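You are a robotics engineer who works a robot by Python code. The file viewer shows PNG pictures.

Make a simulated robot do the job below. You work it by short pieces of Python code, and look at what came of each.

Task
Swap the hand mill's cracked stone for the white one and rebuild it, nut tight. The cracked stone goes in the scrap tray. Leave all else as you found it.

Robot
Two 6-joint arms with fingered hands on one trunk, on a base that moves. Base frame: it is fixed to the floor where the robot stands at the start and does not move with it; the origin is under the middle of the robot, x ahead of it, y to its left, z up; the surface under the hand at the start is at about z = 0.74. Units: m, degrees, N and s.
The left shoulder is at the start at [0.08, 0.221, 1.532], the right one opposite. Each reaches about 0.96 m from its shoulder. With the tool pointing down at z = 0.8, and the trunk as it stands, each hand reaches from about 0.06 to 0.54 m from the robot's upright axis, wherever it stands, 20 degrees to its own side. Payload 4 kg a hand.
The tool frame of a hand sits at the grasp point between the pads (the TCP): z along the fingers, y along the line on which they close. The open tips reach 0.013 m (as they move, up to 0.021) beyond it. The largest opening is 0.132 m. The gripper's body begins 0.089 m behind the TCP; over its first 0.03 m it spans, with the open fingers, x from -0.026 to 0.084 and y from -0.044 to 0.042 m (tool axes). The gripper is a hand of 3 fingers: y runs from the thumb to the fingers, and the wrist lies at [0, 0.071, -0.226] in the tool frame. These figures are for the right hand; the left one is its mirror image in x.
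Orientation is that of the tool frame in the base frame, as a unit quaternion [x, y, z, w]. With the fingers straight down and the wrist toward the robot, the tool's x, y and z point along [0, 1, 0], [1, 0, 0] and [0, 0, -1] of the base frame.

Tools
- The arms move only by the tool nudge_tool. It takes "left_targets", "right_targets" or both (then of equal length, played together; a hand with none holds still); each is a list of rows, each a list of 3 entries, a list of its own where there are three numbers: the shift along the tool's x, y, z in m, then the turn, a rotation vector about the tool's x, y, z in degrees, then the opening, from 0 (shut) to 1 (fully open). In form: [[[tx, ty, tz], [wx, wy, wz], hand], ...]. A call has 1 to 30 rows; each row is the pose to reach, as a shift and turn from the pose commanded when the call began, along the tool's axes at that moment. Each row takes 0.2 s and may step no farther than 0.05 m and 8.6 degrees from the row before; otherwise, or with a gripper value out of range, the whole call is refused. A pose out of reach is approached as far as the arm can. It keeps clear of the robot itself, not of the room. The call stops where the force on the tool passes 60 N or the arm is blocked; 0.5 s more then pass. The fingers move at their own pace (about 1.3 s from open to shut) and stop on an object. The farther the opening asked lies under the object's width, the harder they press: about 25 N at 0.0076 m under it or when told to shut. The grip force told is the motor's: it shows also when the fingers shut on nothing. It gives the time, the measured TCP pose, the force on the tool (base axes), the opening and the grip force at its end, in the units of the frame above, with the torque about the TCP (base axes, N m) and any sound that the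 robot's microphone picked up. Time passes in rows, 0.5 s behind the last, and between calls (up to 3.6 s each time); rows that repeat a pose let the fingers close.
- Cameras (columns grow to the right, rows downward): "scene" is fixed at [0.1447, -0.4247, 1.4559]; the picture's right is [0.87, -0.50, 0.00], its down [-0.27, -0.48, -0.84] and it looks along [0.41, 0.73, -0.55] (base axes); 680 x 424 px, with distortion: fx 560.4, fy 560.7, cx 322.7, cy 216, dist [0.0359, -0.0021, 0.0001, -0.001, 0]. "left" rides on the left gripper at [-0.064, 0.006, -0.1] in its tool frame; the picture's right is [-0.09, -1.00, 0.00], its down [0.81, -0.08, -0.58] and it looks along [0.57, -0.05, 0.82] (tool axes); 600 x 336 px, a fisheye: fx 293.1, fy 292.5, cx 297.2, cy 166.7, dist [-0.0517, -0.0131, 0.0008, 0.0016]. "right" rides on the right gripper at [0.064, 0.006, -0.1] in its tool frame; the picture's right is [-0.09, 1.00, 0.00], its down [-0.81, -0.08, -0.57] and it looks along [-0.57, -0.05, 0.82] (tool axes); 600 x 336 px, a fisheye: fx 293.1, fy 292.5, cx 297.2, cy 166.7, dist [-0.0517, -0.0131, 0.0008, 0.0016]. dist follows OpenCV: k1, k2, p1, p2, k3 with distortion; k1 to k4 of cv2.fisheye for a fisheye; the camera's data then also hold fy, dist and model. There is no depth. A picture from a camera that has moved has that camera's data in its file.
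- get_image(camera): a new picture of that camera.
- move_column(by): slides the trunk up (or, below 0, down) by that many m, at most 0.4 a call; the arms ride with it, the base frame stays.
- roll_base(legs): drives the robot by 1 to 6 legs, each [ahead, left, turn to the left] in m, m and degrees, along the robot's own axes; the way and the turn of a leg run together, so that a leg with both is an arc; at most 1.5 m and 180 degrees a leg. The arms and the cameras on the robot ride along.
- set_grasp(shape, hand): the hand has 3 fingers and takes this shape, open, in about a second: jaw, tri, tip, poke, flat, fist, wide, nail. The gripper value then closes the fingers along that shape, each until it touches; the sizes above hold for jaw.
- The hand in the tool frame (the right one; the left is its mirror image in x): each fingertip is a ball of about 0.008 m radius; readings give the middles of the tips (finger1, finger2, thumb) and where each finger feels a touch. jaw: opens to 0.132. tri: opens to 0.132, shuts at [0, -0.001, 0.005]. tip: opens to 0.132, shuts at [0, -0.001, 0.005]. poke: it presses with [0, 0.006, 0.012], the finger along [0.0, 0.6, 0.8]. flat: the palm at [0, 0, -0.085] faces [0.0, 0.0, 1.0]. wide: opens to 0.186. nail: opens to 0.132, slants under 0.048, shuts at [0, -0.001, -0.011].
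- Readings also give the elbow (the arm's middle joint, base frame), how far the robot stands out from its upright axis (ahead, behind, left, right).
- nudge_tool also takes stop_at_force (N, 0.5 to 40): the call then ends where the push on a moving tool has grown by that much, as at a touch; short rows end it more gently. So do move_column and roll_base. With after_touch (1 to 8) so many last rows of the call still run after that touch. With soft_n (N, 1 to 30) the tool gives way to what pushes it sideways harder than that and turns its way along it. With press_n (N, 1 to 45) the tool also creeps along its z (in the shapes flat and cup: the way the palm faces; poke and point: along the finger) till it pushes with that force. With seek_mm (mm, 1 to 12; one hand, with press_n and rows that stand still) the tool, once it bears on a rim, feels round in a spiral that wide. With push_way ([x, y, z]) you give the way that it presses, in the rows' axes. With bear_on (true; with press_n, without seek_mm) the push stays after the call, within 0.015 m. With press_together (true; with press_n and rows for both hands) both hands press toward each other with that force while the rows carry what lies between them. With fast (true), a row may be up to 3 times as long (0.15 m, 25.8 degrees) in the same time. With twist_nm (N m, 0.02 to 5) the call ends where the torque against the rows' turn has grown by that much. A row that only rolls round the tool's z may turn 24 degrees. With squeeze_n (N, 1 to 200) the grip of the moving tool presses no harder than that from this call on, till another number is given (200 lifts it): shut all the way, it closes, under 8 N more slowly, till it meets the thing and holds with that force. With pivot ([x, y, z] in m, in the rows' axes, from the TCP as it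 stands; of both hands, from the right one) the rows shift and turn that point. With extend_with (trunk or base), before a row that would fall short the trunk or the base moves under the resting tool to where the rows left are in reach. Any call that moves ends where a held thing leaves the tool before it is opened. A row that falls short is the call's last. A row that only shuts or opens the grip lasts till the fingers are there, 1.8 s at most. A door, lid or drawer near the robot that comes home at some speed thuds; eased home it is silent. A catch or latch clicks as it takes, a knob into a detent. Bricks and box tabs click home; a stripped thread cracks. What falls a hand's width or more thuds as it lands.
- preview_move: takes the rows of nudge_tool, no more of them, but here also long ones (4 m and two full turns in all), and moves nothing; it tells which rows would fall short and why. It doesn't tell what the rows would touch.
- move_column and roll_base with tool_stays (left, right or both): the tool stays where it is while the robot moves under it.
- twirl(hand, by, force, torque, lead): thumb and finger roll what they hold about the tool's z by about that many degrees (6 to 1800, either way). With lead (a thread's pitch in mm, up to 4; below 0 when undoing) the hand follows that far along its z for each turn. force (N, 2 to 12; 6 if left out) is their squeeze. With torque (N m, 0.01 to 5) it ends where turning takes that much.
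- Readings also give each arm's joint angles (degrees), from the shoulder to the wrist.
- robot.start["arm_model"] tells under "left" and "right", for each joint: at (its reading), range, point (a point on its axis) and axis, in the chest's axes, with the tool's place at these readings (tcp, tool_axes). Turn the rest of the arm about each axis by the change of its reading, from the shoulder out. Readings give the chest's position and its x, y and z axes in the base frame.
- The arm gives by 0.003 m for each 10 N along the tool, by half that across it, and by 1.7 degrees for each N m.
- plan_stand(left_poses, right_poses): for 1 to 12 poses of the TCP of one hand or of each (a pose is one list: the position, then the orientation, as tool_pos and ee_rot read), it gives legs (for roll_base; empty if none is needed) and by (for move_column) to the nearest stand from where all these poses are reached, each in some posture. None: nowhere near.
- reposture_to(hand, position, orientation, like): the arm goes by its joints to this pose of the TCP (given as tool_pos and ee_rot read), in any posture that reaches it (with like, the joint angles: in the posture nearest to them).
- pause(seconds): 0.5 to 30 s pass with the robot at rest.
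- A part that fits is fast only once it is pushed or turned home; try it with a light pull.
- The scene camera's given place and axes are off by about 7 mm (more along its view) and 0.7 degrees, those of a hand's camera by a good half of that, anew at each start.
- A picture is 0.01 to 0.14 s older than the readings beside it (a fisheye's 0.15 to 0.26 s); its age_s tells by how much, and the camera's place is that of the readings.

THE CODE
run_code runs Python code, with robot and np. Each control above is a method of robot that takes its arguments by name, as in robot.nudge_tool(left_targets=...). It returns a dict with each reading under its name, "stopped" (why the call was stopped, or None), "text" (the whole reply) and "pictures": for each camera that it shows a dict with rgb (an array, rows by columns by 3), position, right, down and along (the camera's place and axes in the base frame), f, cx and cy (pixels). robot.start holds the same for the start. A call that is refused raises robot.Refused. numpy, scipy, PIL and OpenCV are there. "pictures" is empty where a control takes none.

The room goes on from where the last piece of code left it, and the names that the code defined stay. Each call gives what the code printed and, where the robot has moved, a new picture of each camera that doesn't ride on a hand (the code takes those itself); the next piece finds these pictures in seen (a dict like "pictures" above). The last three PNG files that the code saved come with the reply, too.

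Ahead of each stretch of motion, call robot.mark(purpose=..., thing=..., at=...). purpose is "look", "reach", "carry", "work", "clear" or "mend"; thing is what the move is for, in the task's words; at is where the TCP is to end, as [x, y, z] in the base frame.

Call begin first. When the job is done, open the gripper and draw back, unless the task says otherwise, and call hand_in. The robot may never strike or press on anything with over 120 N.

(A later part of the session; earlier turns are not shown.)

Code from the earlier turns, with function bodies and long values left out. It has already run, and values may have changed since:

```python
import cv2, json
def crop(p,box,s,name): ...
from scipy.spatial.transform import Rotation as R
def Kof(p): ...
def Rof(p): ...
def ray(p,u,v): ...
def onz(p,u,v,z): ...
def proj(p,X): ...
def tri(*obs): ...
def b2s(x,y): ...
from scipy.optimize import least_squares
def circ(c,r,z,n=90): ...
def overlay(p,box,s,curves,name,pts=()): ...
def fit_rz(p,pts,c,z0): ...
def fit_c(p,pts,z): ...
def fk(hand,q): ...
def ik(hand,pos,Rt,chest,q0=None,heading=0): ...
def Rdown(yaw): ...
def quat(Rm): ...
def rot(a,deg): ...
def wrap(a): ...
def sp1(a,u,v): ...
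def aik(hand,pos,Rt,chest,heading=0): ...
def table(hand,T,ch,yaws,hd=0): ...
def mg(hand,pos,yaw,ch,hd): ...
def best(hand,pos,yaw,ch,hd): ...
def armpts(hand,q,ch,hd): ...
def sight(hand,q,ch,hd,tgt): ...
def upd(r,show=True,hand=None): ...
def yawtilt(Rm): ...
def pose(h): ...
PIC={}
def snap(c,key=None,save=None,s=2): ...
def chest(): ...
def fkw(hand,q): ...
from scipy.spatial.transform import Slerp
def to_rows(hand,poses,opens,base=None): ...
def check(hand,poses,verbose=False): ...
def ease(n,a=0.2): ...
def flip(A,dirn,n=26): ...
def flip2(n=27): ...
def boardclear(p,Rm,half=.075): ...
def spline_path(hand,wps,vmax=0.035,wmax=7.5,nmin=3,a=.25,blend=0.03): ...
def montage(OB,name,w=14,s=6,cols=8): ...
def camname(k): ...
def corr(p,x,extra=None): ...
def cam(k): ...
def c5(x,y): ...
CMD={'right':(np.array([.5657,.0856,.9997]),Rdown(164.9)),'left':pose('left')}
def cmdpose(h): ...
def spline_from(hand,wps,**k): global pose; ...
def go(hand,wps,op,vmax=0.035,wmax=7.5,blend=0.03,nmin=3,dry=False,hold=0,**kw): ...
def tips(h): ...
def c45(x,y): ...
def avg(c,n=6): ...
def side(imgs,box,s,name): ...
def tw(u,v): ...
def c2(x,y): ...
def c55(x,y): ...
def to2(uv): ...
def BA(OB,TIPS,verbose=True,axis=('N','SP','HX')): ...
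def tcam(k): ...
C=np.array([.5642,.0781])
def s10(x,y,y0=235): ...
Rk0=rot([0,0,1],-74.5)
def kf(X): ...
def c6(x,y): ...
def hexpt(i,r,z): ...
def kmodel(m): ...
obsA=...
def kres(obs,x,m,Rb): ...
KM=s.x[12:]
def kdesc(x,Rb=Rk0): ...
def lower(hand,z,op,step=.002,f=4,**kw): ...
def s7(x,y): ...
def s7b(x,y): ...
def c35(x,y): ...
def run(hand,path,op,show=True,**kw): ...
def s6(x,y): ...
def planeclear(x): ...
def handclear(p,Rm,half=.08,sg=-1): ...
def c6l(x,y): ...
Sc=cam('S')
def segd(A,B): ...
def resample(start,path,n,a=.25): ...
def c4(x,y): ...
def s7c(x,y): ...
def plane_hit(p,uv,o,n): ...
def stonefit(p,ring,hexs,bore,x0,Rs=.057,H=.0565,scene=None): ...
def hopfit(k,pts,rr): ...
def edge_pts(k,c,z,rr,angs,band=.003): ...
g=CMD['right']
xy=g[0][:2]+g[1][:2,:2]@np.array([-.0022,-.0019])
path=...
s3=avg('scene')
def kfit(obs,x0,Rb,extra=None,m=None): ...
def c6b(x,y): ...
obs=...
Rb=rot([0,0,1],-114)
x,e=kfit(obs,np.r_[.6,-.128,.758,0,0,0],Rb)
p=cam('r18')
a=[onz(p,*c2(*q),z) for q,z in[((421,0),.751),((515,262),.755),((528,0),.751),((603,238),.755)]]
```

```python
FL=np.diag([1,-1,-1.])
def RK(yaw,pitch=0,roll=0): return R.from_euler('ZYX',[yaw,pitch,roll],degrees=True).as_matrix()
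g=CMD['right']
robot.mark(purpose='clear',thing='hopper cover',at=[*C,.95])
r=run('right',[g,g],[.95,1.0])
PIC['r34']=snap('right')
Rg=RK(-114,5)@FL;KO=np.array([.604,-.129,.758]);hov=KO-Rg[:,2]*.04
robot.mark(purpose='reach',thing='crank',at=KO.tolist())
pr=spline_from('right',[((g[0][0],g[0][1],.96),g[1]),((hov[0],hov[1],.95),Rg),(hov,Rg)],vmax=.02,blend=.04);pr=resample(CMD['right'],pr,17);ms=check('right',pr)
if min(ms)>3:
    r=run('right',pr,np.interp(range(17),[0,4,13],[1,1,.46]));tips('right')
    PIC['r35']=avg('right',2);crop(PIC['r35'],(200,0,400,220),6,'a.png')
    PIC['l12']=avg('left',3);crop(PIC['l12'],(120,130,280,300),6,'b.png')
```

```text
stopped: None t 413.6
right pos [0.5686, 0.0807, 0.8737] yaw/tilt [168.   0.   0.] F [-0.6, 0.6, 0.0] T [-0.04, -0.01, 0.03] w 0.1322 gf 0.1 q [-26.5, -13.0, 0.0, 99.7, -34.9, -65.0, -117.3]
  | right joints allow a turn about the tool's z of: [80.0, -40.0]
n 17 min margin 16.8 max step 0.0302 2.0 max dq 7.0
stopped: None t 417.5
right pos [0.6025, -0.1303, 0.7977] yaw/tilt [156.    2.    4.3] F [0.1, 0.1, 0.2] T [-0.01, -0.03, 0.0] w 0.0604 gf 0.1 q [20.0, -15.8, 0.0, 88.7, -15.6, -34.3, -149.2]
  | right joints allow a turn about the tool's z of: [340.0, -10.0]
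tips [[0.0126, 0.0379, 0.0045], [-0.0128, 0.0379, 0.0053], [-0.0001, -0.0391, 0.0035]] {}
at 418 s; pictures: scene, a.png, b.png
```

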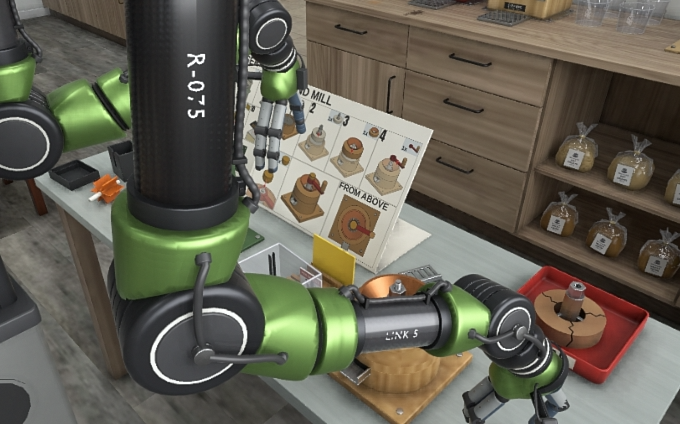

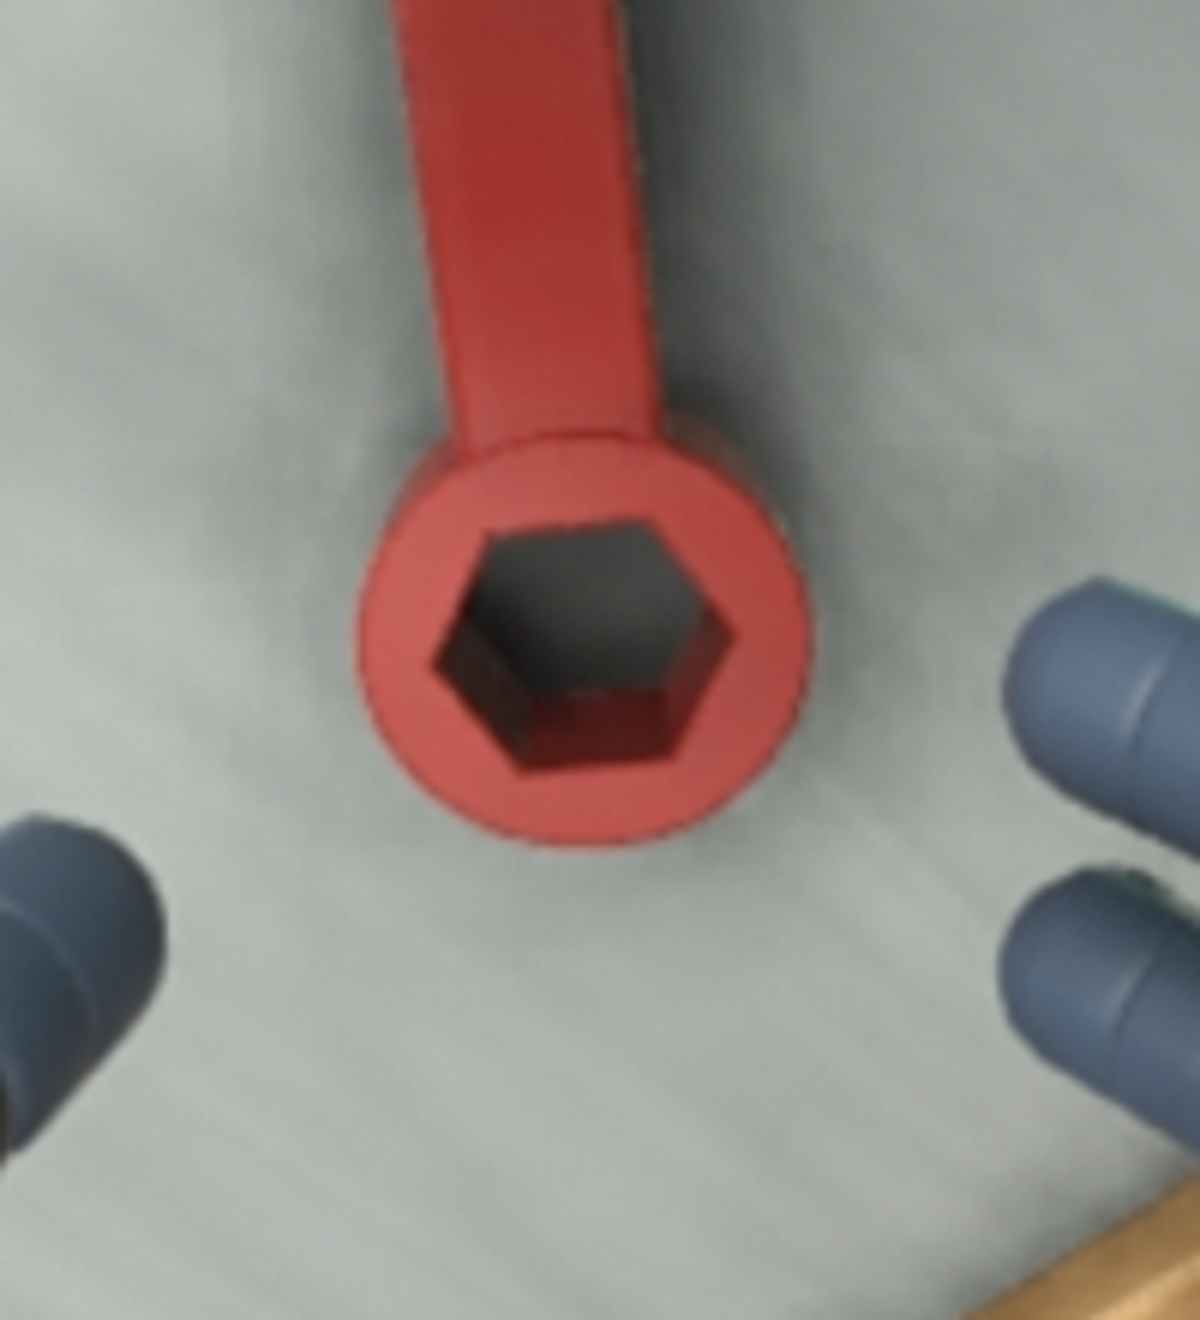

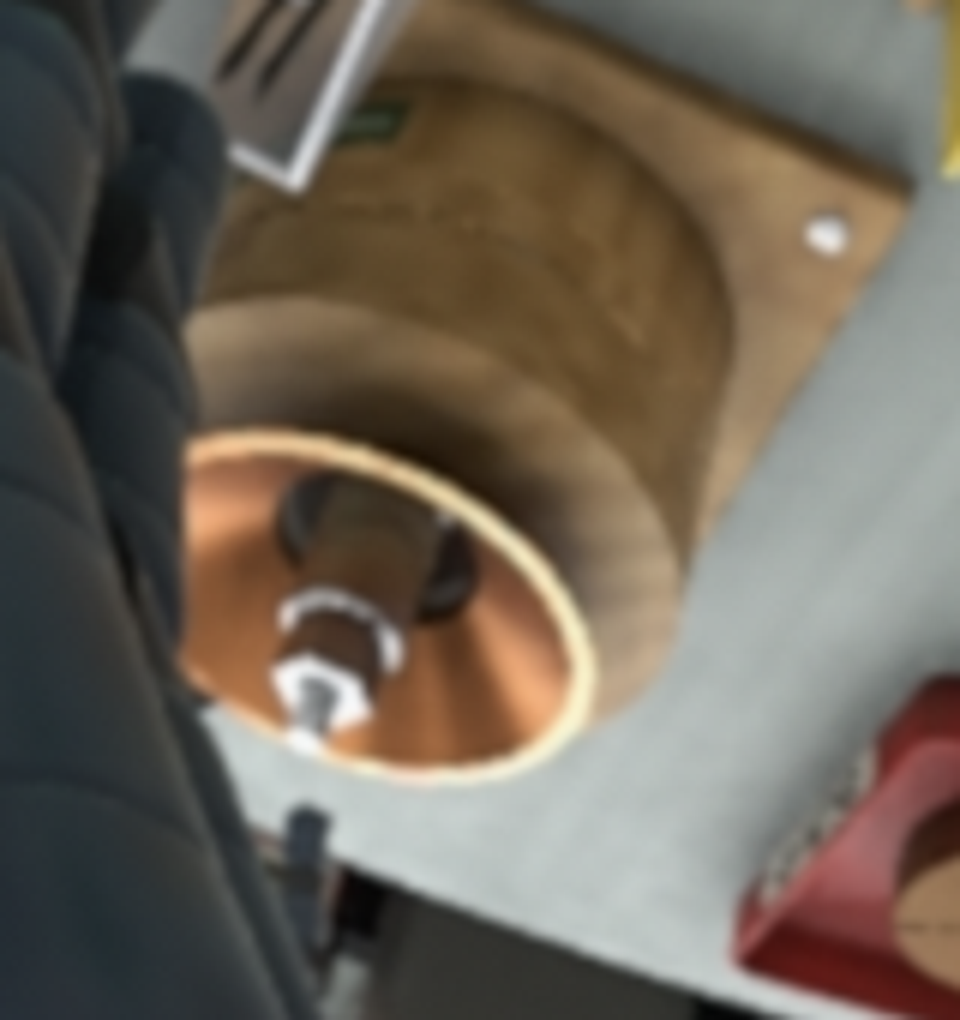

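```python
obs35=[('r35',n,c6b(*q)) for n,q in dict(t0=(487,535),t1=(431,664),t2=(520,775),t3=(675,759),t4=(739,634),t5=(650,517)).items()]
obs18=[('r18',n,c6b(*q)) for n,q in dict(t0=(413,878),t1=(379,1044),t2=(521,1156),t3=(698,1108),t4=(751,956),t5=(606,826)).items()]
for ob in(obs35,obs18,obs35+obs18):
    x,e=kfit(ob,np.r_[KO,0,0,0],RK(-114,5),extra=lambda x:[(x[2]-.758)/.002,x[3]/.03,x[4]/.03]);print(kdesc(x,RK(-114,5))[:2],e)
tp=tcam('r35');hh=np.array([onz(tp,*uv,.040) for _,_,uv in obs35]);print('in tool',hh.mean(0),np.linalg.norm(hh-hh.mean(0),axis=1))
crop(PIC['r34'],(240,100,360,240),8,'a.png')
```

```text
(array([ 0.6017, -0.1302,  0.7579]), array([-113.2,    4.9,    0. ])) 0.2947106769240349
(array([ 0.6042, -0.1284,  0.7585]), array([-113.5,    5.1,    0. ])) 0.3669821321109339
(array([ 0.6019, -0.1308,  0.7617]), array([-113.4,    4.1,   -0.3])) 2.0243076169116647
in tool [0.0016 0.0008 0.04  ] [0.0137 0.0136 0.0139 0.0137 0.0137 0.0137]
at 418 s; pictures: a.png
```

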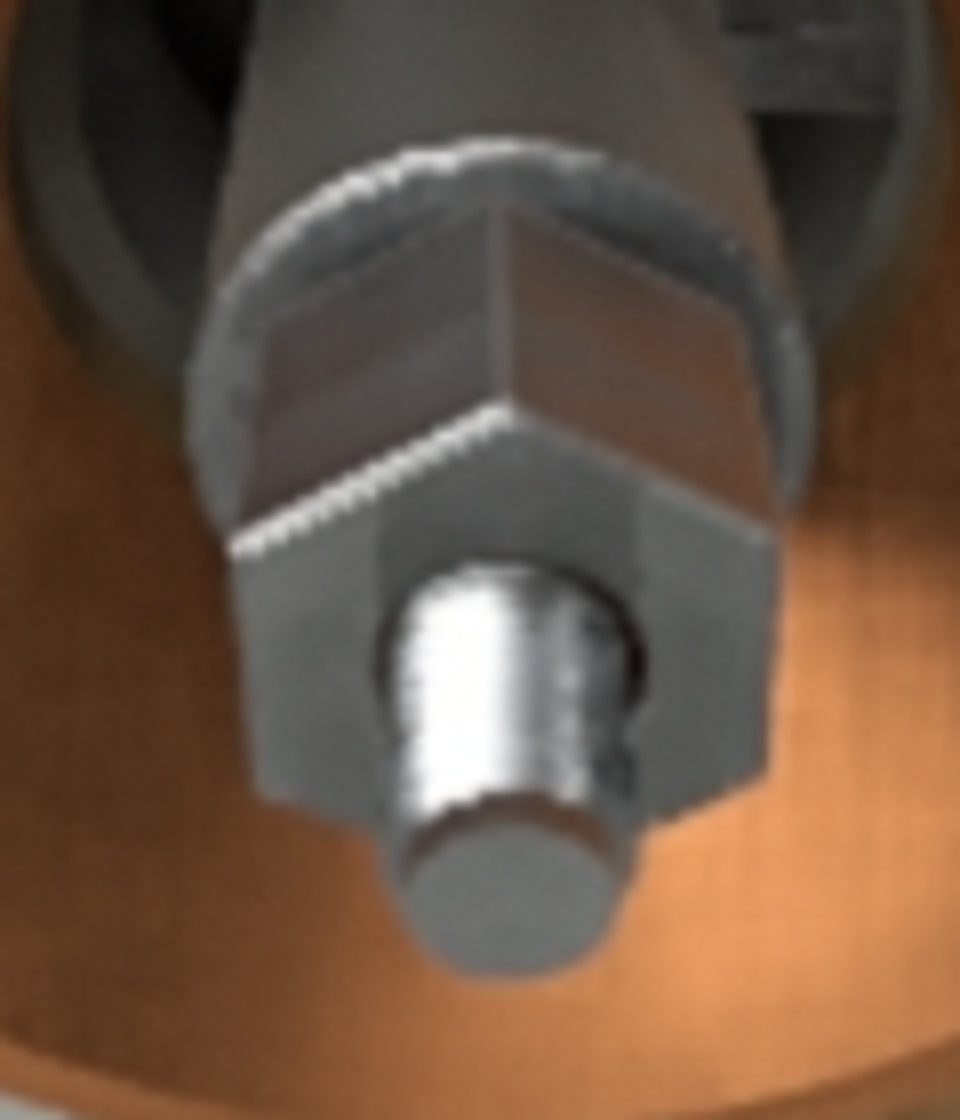

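```python
def c8(x,y): return 240+x/8-.5,100+y/8-.5
p=cam('r34');hx=np.array([onz(p,*c8(*q),.8986)[:2] for q in[(226,546),(506,396),(781,533),(768,781),(257,793)]])
hc=(hx[0]+hx[3]+hx[2]+hx[4])/4;sp=onz(p,*c8(511,900),.9136)[:2]
print('hex',hc,'spindle',sp,np.linalg.norm(hx-hc,axis=1),np.degrees(np.arctan2(*(hx-hc).T[::-1]))%60)
g=CMD['right'];tgt=g[0]+g[1]@np.array([.0013,.0003,.0412])
robot.mark(purpose='reach',thing='crank',at=tgt.tolist())
path=[(g[0]+(tgt-g[0])*s,g[1]) for s in(.15,.45,.72,.9,.98,1)]
r=run('right',path,(.46,.38));print(pose('right')[0]-tgt)
PIC['r36']=avg('right',2);overlay(tcam('r36'),(200,60,400,240),6,[circ((0,0),.02,-.0015),circ((0,0),.0137,-.0015)],'a.png')
```

```text
hex [0.5635 0.0795] spindle [0.5634 0.0785] [0.0131 0.0134 0.0129 0.0131 0.0129] [13.6903 13.6592 14.997  13.6589 15.0199]
stopped: None t 419.8
right pos [0.6032, -0.1287, 0.7563] yaw/tilt [156.    2.    4.3] F [-0.3, 0.0, 0.2] T [-0.02, 0.04, -0.03] w 0.0499 gf 0.1 q [19.6, -12.6, 0.0, 78.3, -19.7, -27.6, -144.2]
  | right_touch: [[0.0158, 0.0344, 0.015], -, -]
  | right joints allow a turn about the tool's z of: [330.0, 0.0]
[-0.      0.0013 -0.0004]
at 420 s; pictures: scene, a.png
```

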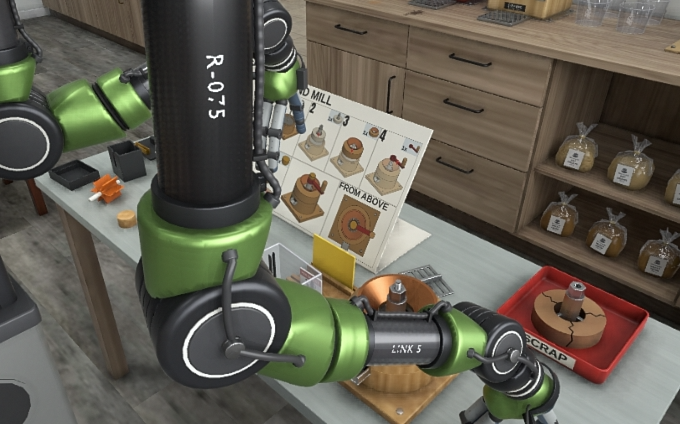

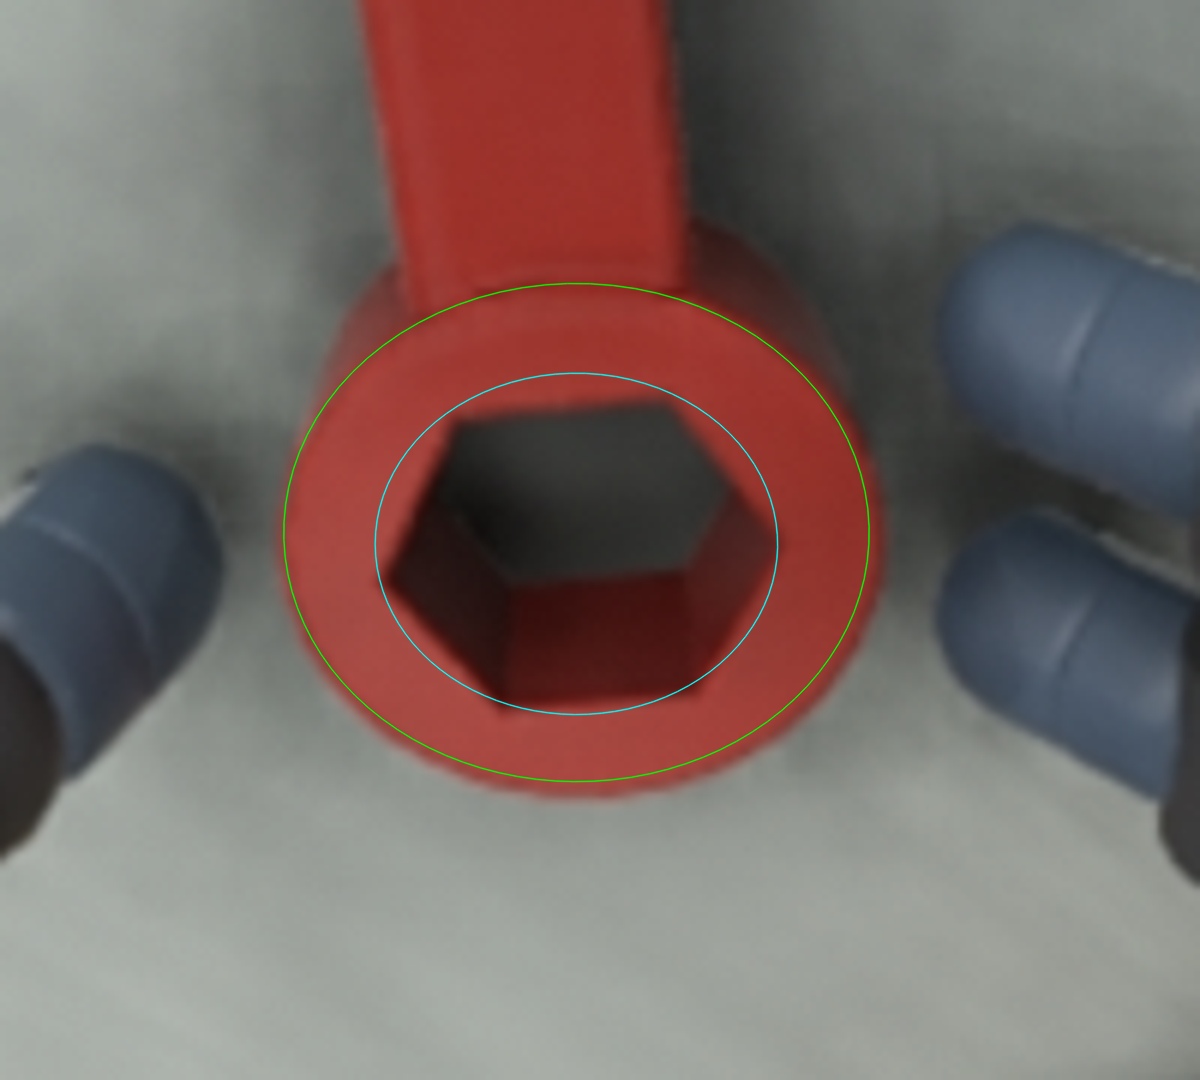

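```python
g=CMD['right'];g=(g[0]+g[1]@np.array([-.0008,0,-.0008]),g[1])
r=run('right',[g,g,g],[.3,.195,.195]);tips('right')
PIC['r37']=avg('right',2);crop(PIC['r37'],(200,0,400,220),5,'a.png')
if r['right_finger_force']>10:
    robot.mark(purpose='carry',thing='crank',at=[*C,.897])
    Rh=RK(-75.8,-3)@FL
    pr=spline_from('right',[((g[0][0],g[0][1],.965),RK(-112,0)@FL),((*C,.965),Rh),((*C,.945),Rh)],vmax=.02,blend=.035);pr=resample(CMD['right'],pr,22);ms=check('right',pr)
    if min(ms)>3:
        r=run('right',pr,.195);tips('right')
        PIC['r38']=avg('right',2);crop(PIC['r38'],(200,0,400,220),6,'b.png')
        s3=avg('scene');PIC['S14']=s3;crop(s3,(360,235,480,345),10,'c.png')
```

```text
stopped: None t 421.0
right pos [0.6041, -0.1286, 0.7563] yaw/tilt [156.    2.    4.3] F [0.7, -0.5, 0.9] T [-0.02, -0.01, -0.01] w 0.0329 gf 16.8 q [19.3, -12.6, 0.0, 78.2, -20.0, -27.6, -143.8]
  | right_touch: [[0.009, 0.0199, 0.0051], [-0.0099, 0.0194, 0.0052], [0.0008, -0.0168, 0.0028]]
  | right joints allow a turn about the tool's z of: [330.0, 0.0]
tips [[0.012, 0.0248, 0.0051], [-0.0112, 0.0227, 0.0046], [0.0, -0.0228, 0.004]] {'right_touch': [[0.009, 0.0199, 0.0051], [-0.0099, 0.0194, 0.0052], [0.0008, -0.0168, 0.0028]]}
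n 22 min margin 16.6 max step 0.0233 4.5 max dq 4.9
stopped: None t 426.1
right pos [0.5638, 0.0808, 0.9413] yaw/tilt [194.1   0.4  -2.8] F [0.2, 0.0, -1.2] T [0.1, 0.02, -0.04] w 0.0323 gf 21.6 q [-23.8, -16.4, 0.0, 114.0, -20.1, -62.7, -152.5]
  | right_touch: [[0.0094, 0.0198, 0.0049], [-0.0091, 0.0183, 0.0035], [0.0009, -0.0172, 0.0035]]
  | right joints allow a turn about the tool's z of: [80.0, -10.0]
tips [[0.012, 0.0231, 0.0055], [-0.0118, 0.0231, 0.0046], [0.0, -0.0228, 0.004]] {'right_touch': [[0.0094, 0.0198, 0.0049], [-0.0091, 0.0183, 0.0035], [0.0009, -0.0172, 0.0035]]}
at 426 s; pictures: scene, a.png, b.png, c.png
```

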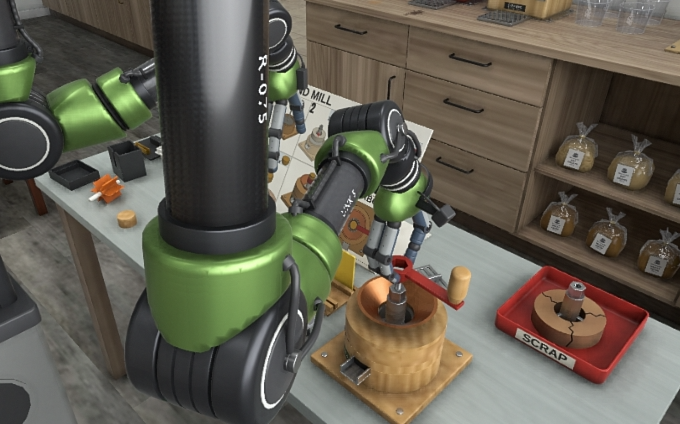

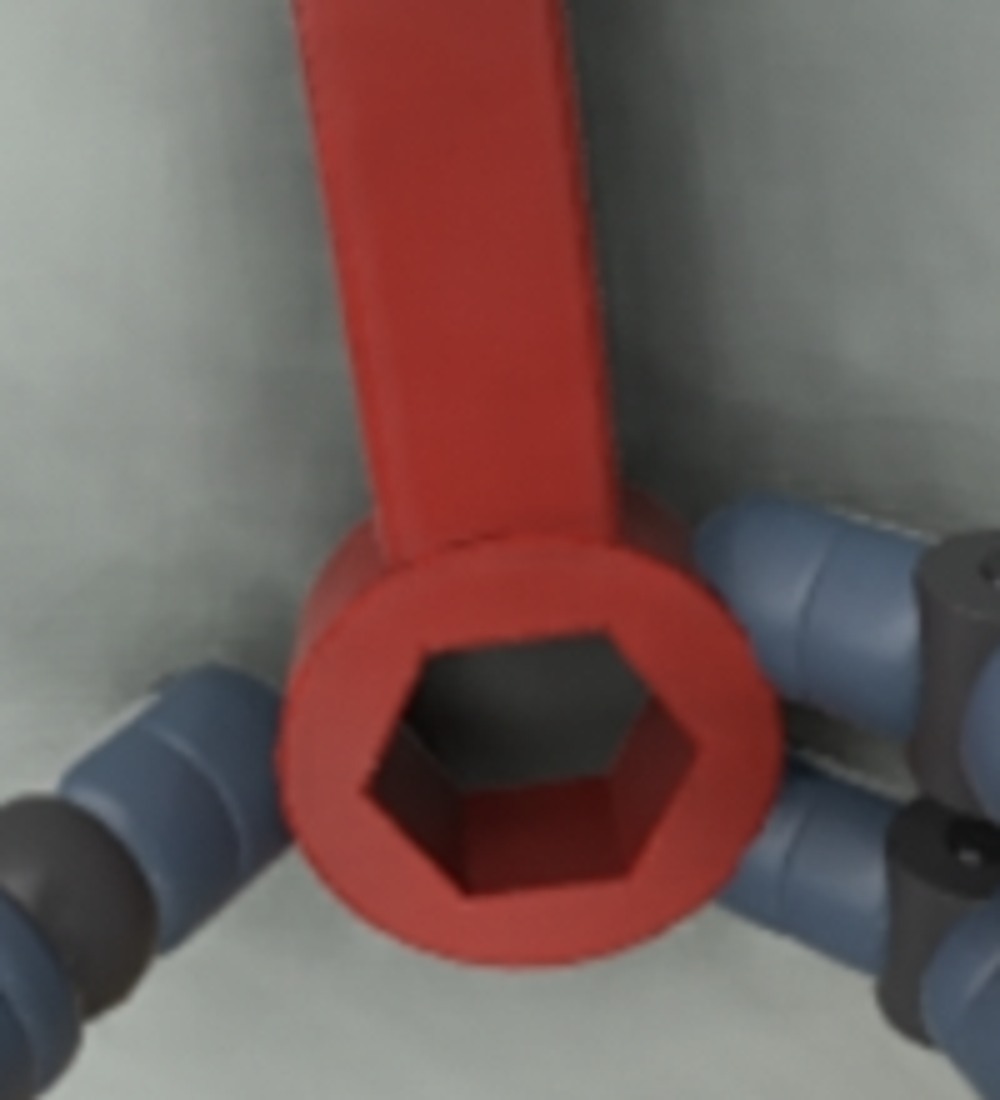

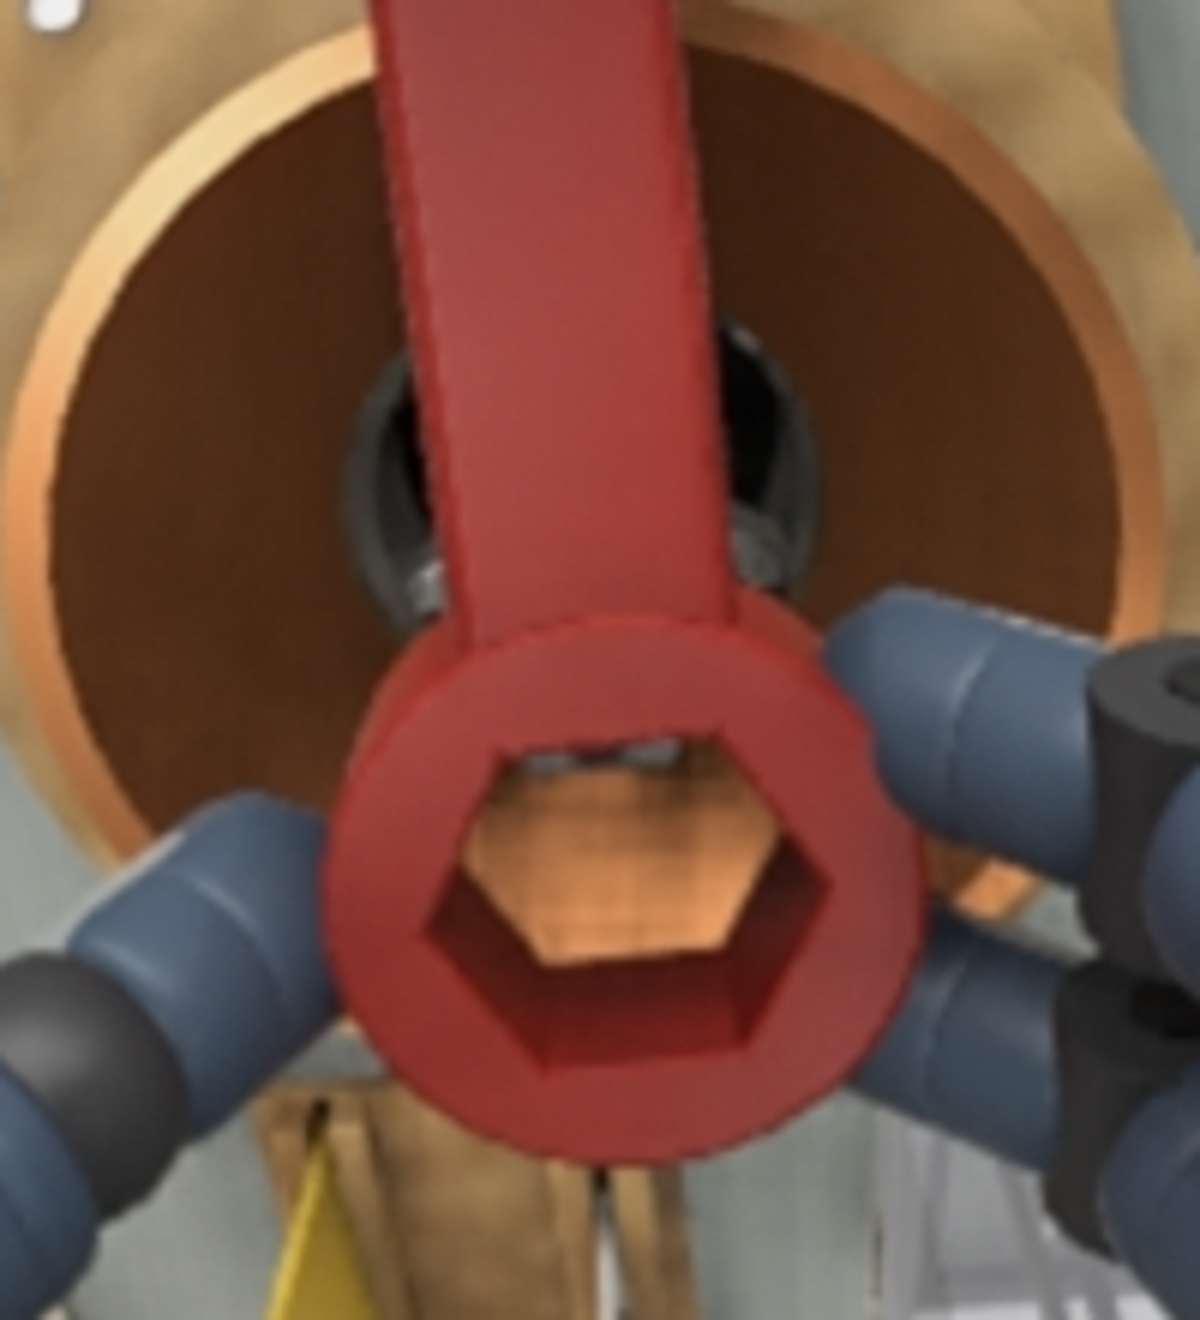

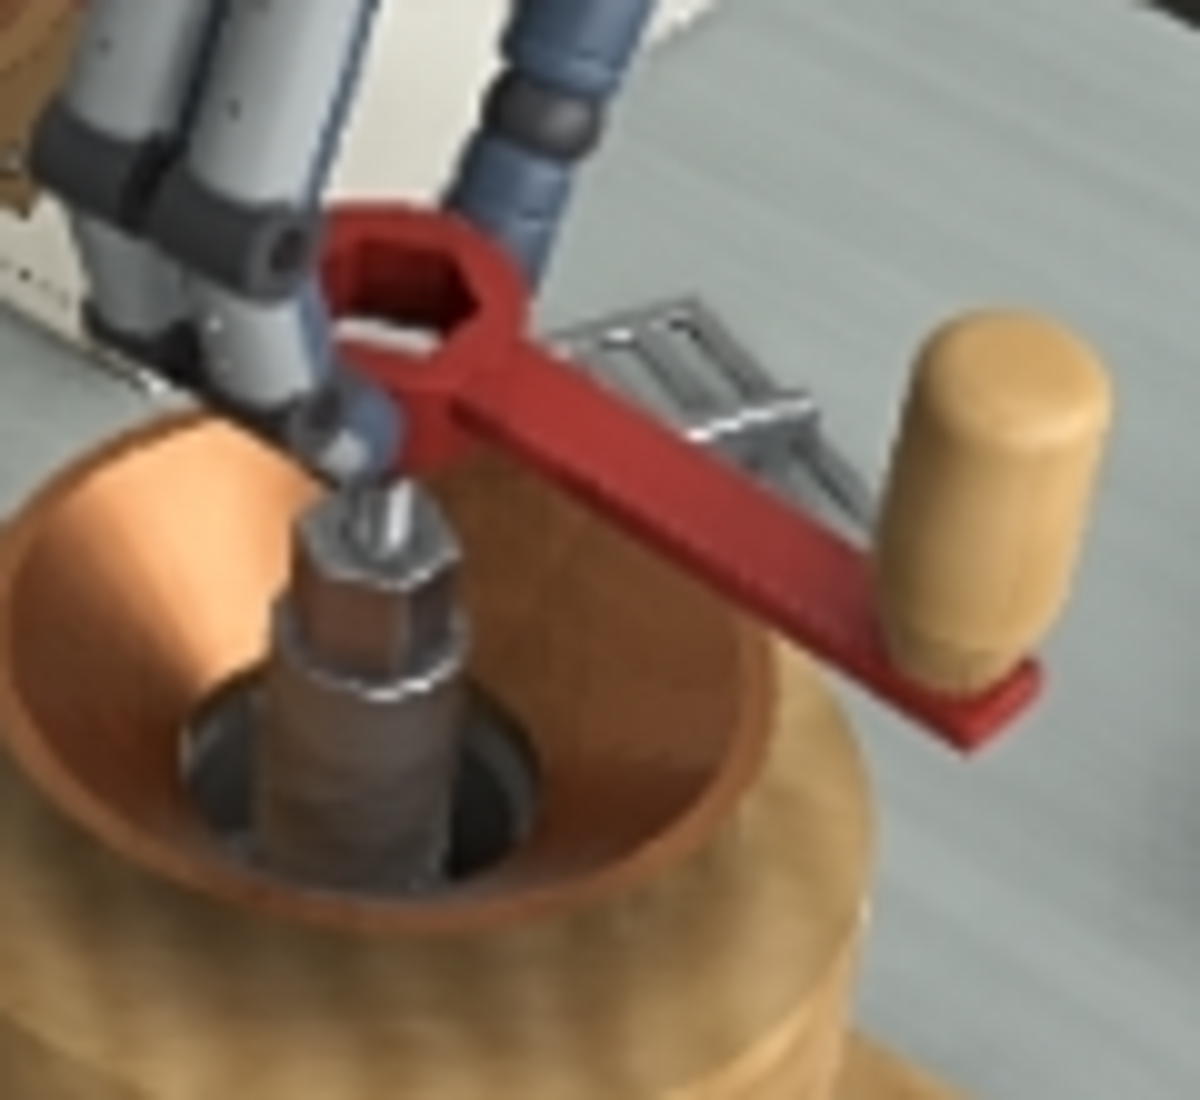

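```python
obs=[('r38',n,c6b(*q)) for n,q in dict(t0=(498,750),t1=(420,932),t2=(545,1074),t3=(748,1050),t4=(836,883),t5=(720,725),b1=(461,854),b2=(545,968),b3=(722,948),b4=(786,822)).items()]
obs+=[('S',n,s10(*q)) for n,q in dict(knob=(1016,373),e0=(968,730),e1=(1037,660)).items()]
x,e=kfit(obs,np.r_[*C,.943,0,0,0],Rk0);o,eul,Rm=kdesc(x);print(o,eul,e)
x2,e=kfit([('r14' if k=='r14' else k,n,uv) for k,n,uv in obsA],np.r_[*C,.899,0,0,0],Rk0);print('as found',kdesc(x2)[:2],e)
tp,tR=pose('right');print('in tool',tR.T@(o-tp),np.round(R.from_matrix((tR@FL).T@Rm).as_euler('ZYX',degrees=True),1))
```

```text
[0.5605 0.0779 0.9438] [-75.1   2.2   1.4] 2.2400435697597003
as found (array([0.563 , 0.0784, 0.8973]), array([-74.9,   2. ,  -0.6])) 1.312867826888521
in tool [ 0.0021  0.0039 -0.0024] [0.9 5.  1.7]
at 426 s; pictures: none, as the robot has not moved
```

```python
def move_obj(cur_o,cur_R,new_o,new_R):
    "tool command that takes the held thing from its seen pose to the wanted one"
    tp,tR=pose('right');D=new_R@cur_R.T;np_=new_o+D@(tp-cur_o)
    g=CMD['right'];return g[0]+(np_-tp),D@g[1]
t1=move_obj(o,Rm,np.array([.5637,.0788,.921]),RK(-75.8,.3,0))
g=CMD['right'];sl=Slerp([0,1],R.from_matrix([g[1],t1[1]]))
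path=[(np.array([*(g[0][:2]+(t1[0][:2]-g[0][:2])*a),g[0][2]+(t1[0][2]-g[0][2])*b]),sl(a).as_matrix()) for a,b in[(.3,.1),(.7,.3),(1,.55),(1,.8),(1,.95),(1,1)]]
r=run('right',path,.195);tips('right')
PIC['r39']=avg('right',3);crop(PIC['r39'],(240,90,360,210),10,'a.png')
s3=avg('scene');PIC['S15']=s3;crop(s3,(360,235,480,345),10,'b.png')
```

```text
stopped: None t 427.9
right pos [0.5692, 0.0823, 0.918] yaw/tilt [193.5  -0.4  -4.9] F [0.4, 0.9, -1.6] T [0.08, 0.01, 0.02] w 0.0326 gf 22.3 q [-24.4, -14.4, 0.0, 108.8, -22.1, -62.0, -150.9]
  | right_touch: [[0.0089, 0.0198, 0.0041], [-0.0088, 0.0182, 0.004], [0.0003, -0.0172, 0.0023]]
  | right joints allow a turn about the tool's z of: [90.0, -10.0]
tips [[0.012, 0.0231, 0.0055], [-0.0115, 0.0216, 0.004], [0.0, -0.0228, 0.004]] {'right_touch': [[0.0089, 0.0198, 0.0041], [-0.0088, 0.0182, 0.004], [0.0003, -0.0172, 0.0023]]}
at 428 s; pictures: scene, a.png, b.png
```

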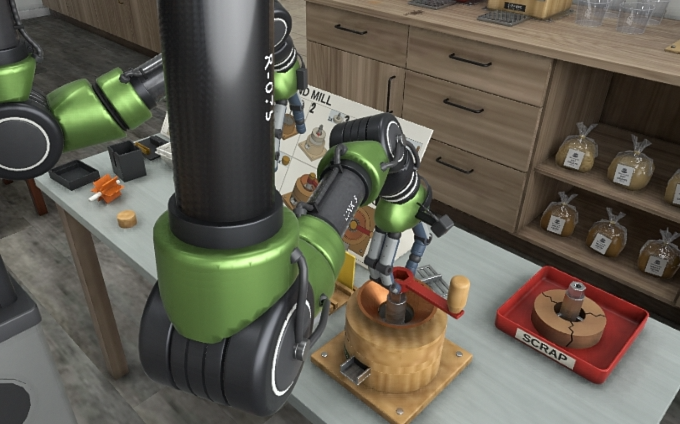

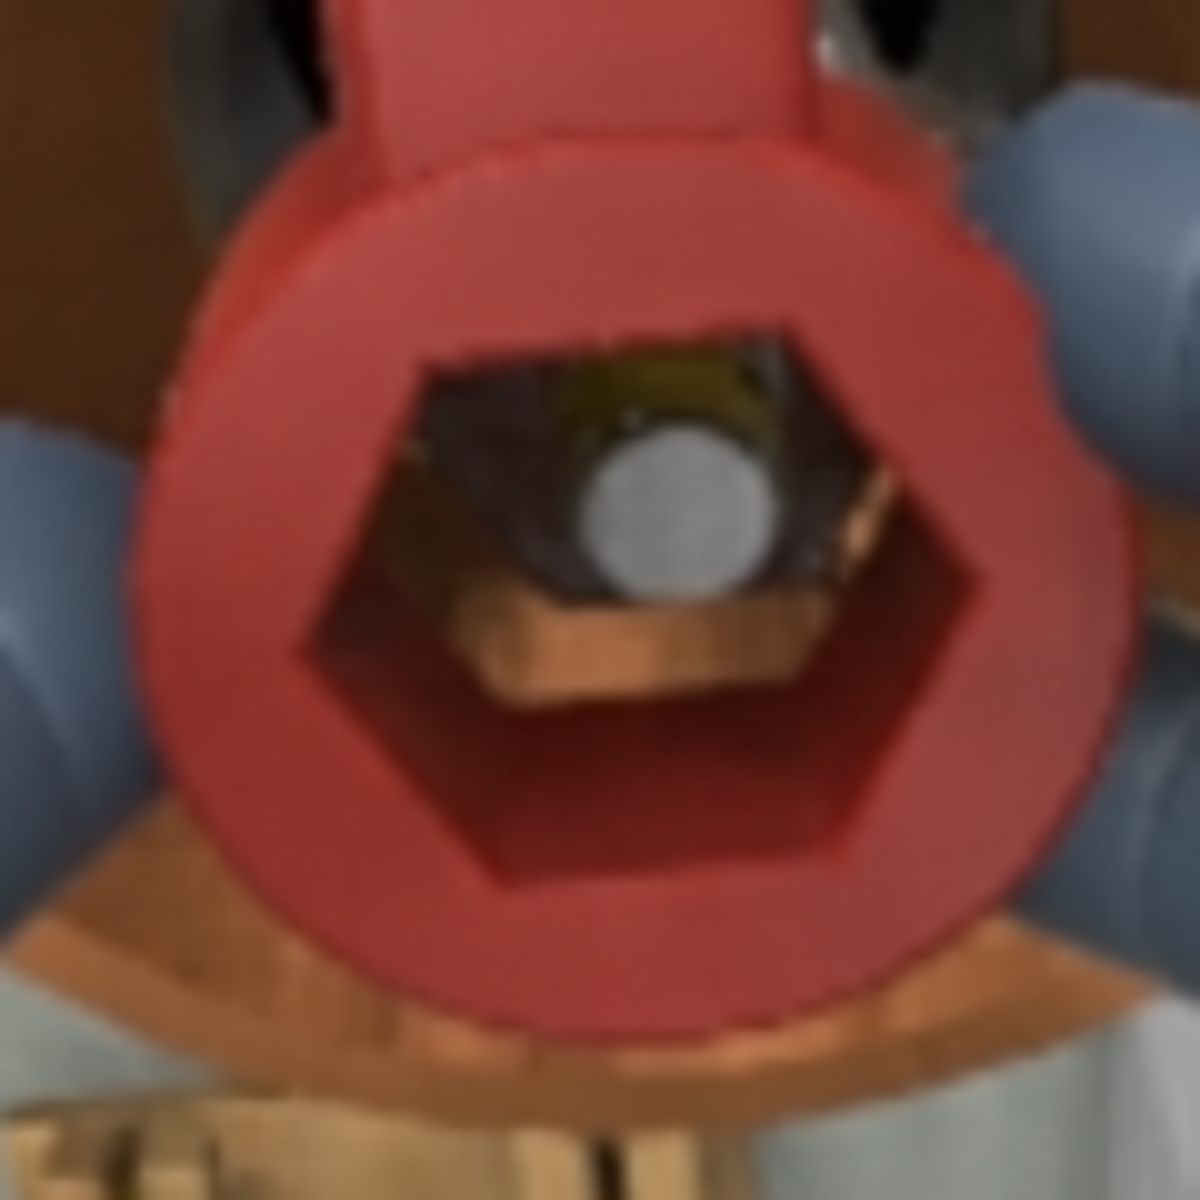

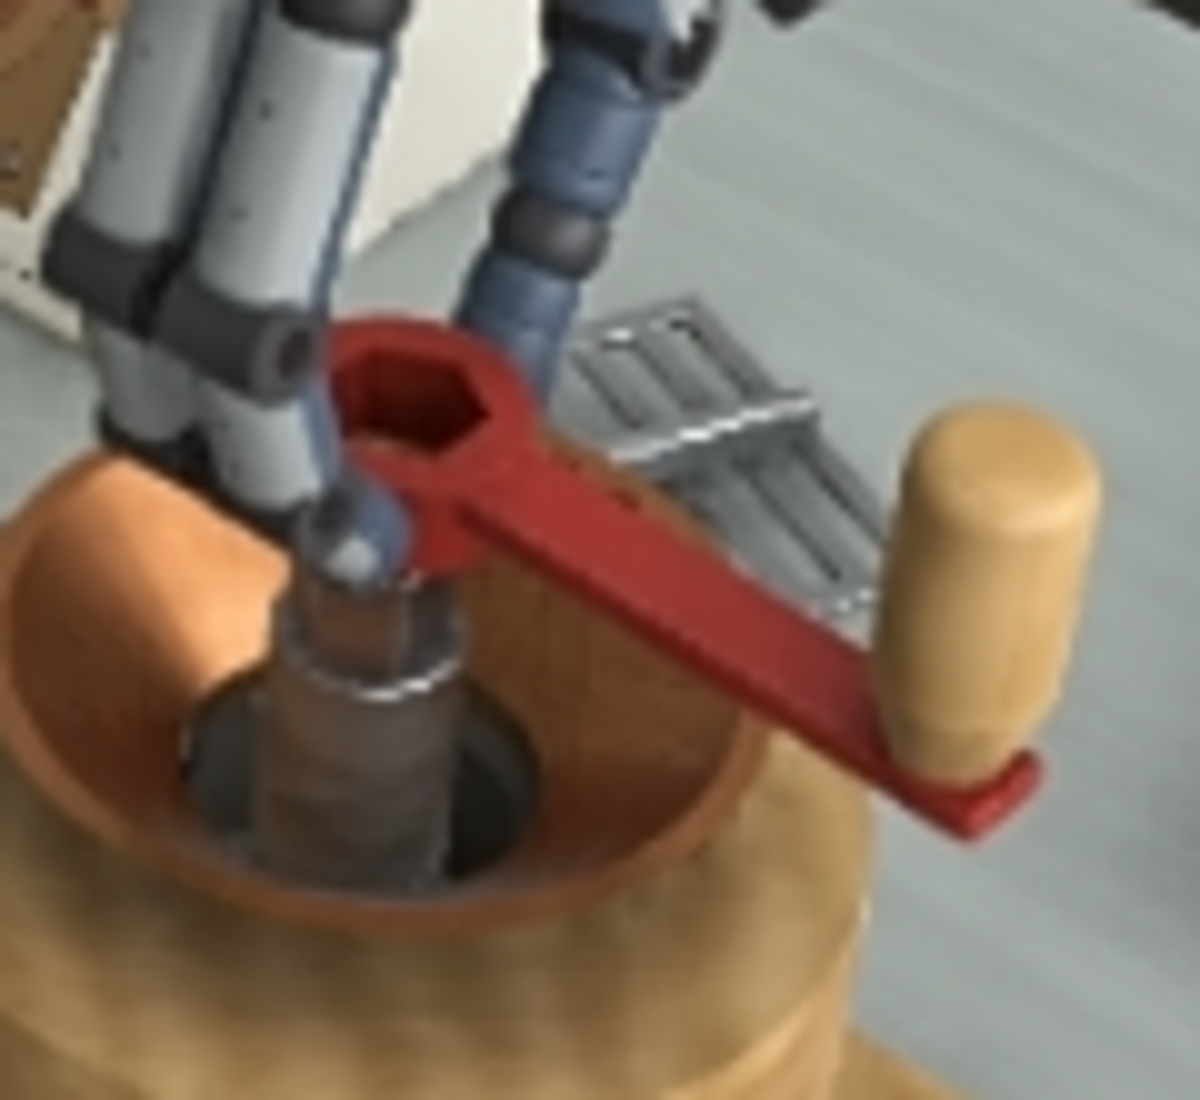

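```python
def c10(x,y): return 240+x/10-.5,90+y/10-.5
obs=[('r39',n,c10(*q)) for n,q in dict(t0=(424,364),t1=(296,655),t2=(503,892),t3=(843,853),t4=(988,575),t5=(788,319),b2=(505,714),b3=(800,678)).items()]
obs+=[('S',n,s10(*q)) for n,q in dict(knob=(1001,463),e0=(968,818),e1=(1038,752)).items()]
x,e=kfit(obs,np.r_[*C,.921,0,0,0],Rk0);o,eul,Rm=kdesc(x);print(o,eul,e,'bottom centre',o-Rm[:,2]*.016)
p=cam('r39');spn=onz(p,*c10(678,513),.9136);print('spindle',spn)
h2=onz(p,*c10(565,605),.8986);h3=onz(p,*c10(835,590),.8986);print('hex far edge',h2,h3,np.linalg.norm(h2-h3),'centre',(h2+h3)/2+.011*RK(-75.8)[:,0])
tp=np.array([onz(p,*uv,o[2])[:2] for k,n,uv in obs[:6]]);print('socket top',tp.mean(0),np.linalg.norm(tp-tp.mean(0),axis=1))
print('scene socket corners',[onz(Sc,*s10(*q),o[2])[:2]-o[:2] for q in[(373,350),(455,362),(491,413),(437,455)]])
```

```text
[0.5652 0.0787 0.9221] [-76.1  -0.2   0.9] 0.8339974874253357 bottom centre [0.5654 0.0787 0.9061]
spindle [0.5634 0.078  0.9136]
hex far edge [0.5662 0.0904 0.8986] [0.5533 0.0879 0.8986] 0.013180088667807116 centre [0.5625 0.0785 0.8986]
socket top [0.5652 0.0788] [0.0138 0.0139 0.014  0.0141 0.0139 0.0139]
scene socket corners [array([0.0061, 0.013 ]), array([0.0151, 0.0046]), array([ 0.0125, -0.0076]), array([-0.0001, -0.0114])]
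at 428 s; pictures: none, as the robot has not moved
```

```python
g=CMD['right'];d=np.array([-.002,.0001,0])
path=[(g[0]+d*a+[0,0,-dz],g[1]) for a,dz in[(.6,.001),(1,.002),(1,.0035)]]+[(g[0]+d+[0,0,-dz],g[1]) for dz in np.arange(.005,.0281,.0015)]
r=run('right',path,.195,stop_at_force=4);tips('right')
PIC['r40']=avg('right',3);crop(PIC['r40'],(240,90,360,210),10,'a.png')
s3=avg('scene');PIC['S16']=s3;crop(s3,(360,255,480,345),10,'b.png')
```

```text
stopped: stopped in row 14 (right hand): the force on the tool changed by as much as was asked; the commanded pose now lies on the row's line, as far along as the tool got t 431.2
right pos [0.5663, 0.0815, 0.9047] yaw/tilt [193.6  -0.5  -5.1] F [-0.9, 2.0, 0.2] T [0.1, -0.04, 0.05] w 0.0319 gf 20.7 q [-24.8, -14.7, 0.0, 106.8, -22.7, -60.0, -149.7]
  | right_touch: [[0.0093, 0.0174, 0.0043], [-0.0084, 0.016, 0.0039], [0.0031, -0.0178, 0.0045]]
  | right joints allow a turn about the tool's z of: [90.0, -10.0]
  | stopped in row 14 (right hand): the force on the tool changed by as much as was asked; the commanded pose now lies on the row's line, as far along as the tool got
  (cmd on line) [0.5654 0.079  0.9047] 0.0027
tips [[0.0126, 0.0223, 0.0049], [-0.0114, 0.0199, 0.0032], [-0.0003, -0.0227, 0.004]] {'right_touch': [[0.0093, 0.0174, 0.0043], [-0.0084, 0.016, 0.0039], [0.0031, -0.0178, 0.0045]]}
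at 431 s; pictures: scene, a.png, b.png
```

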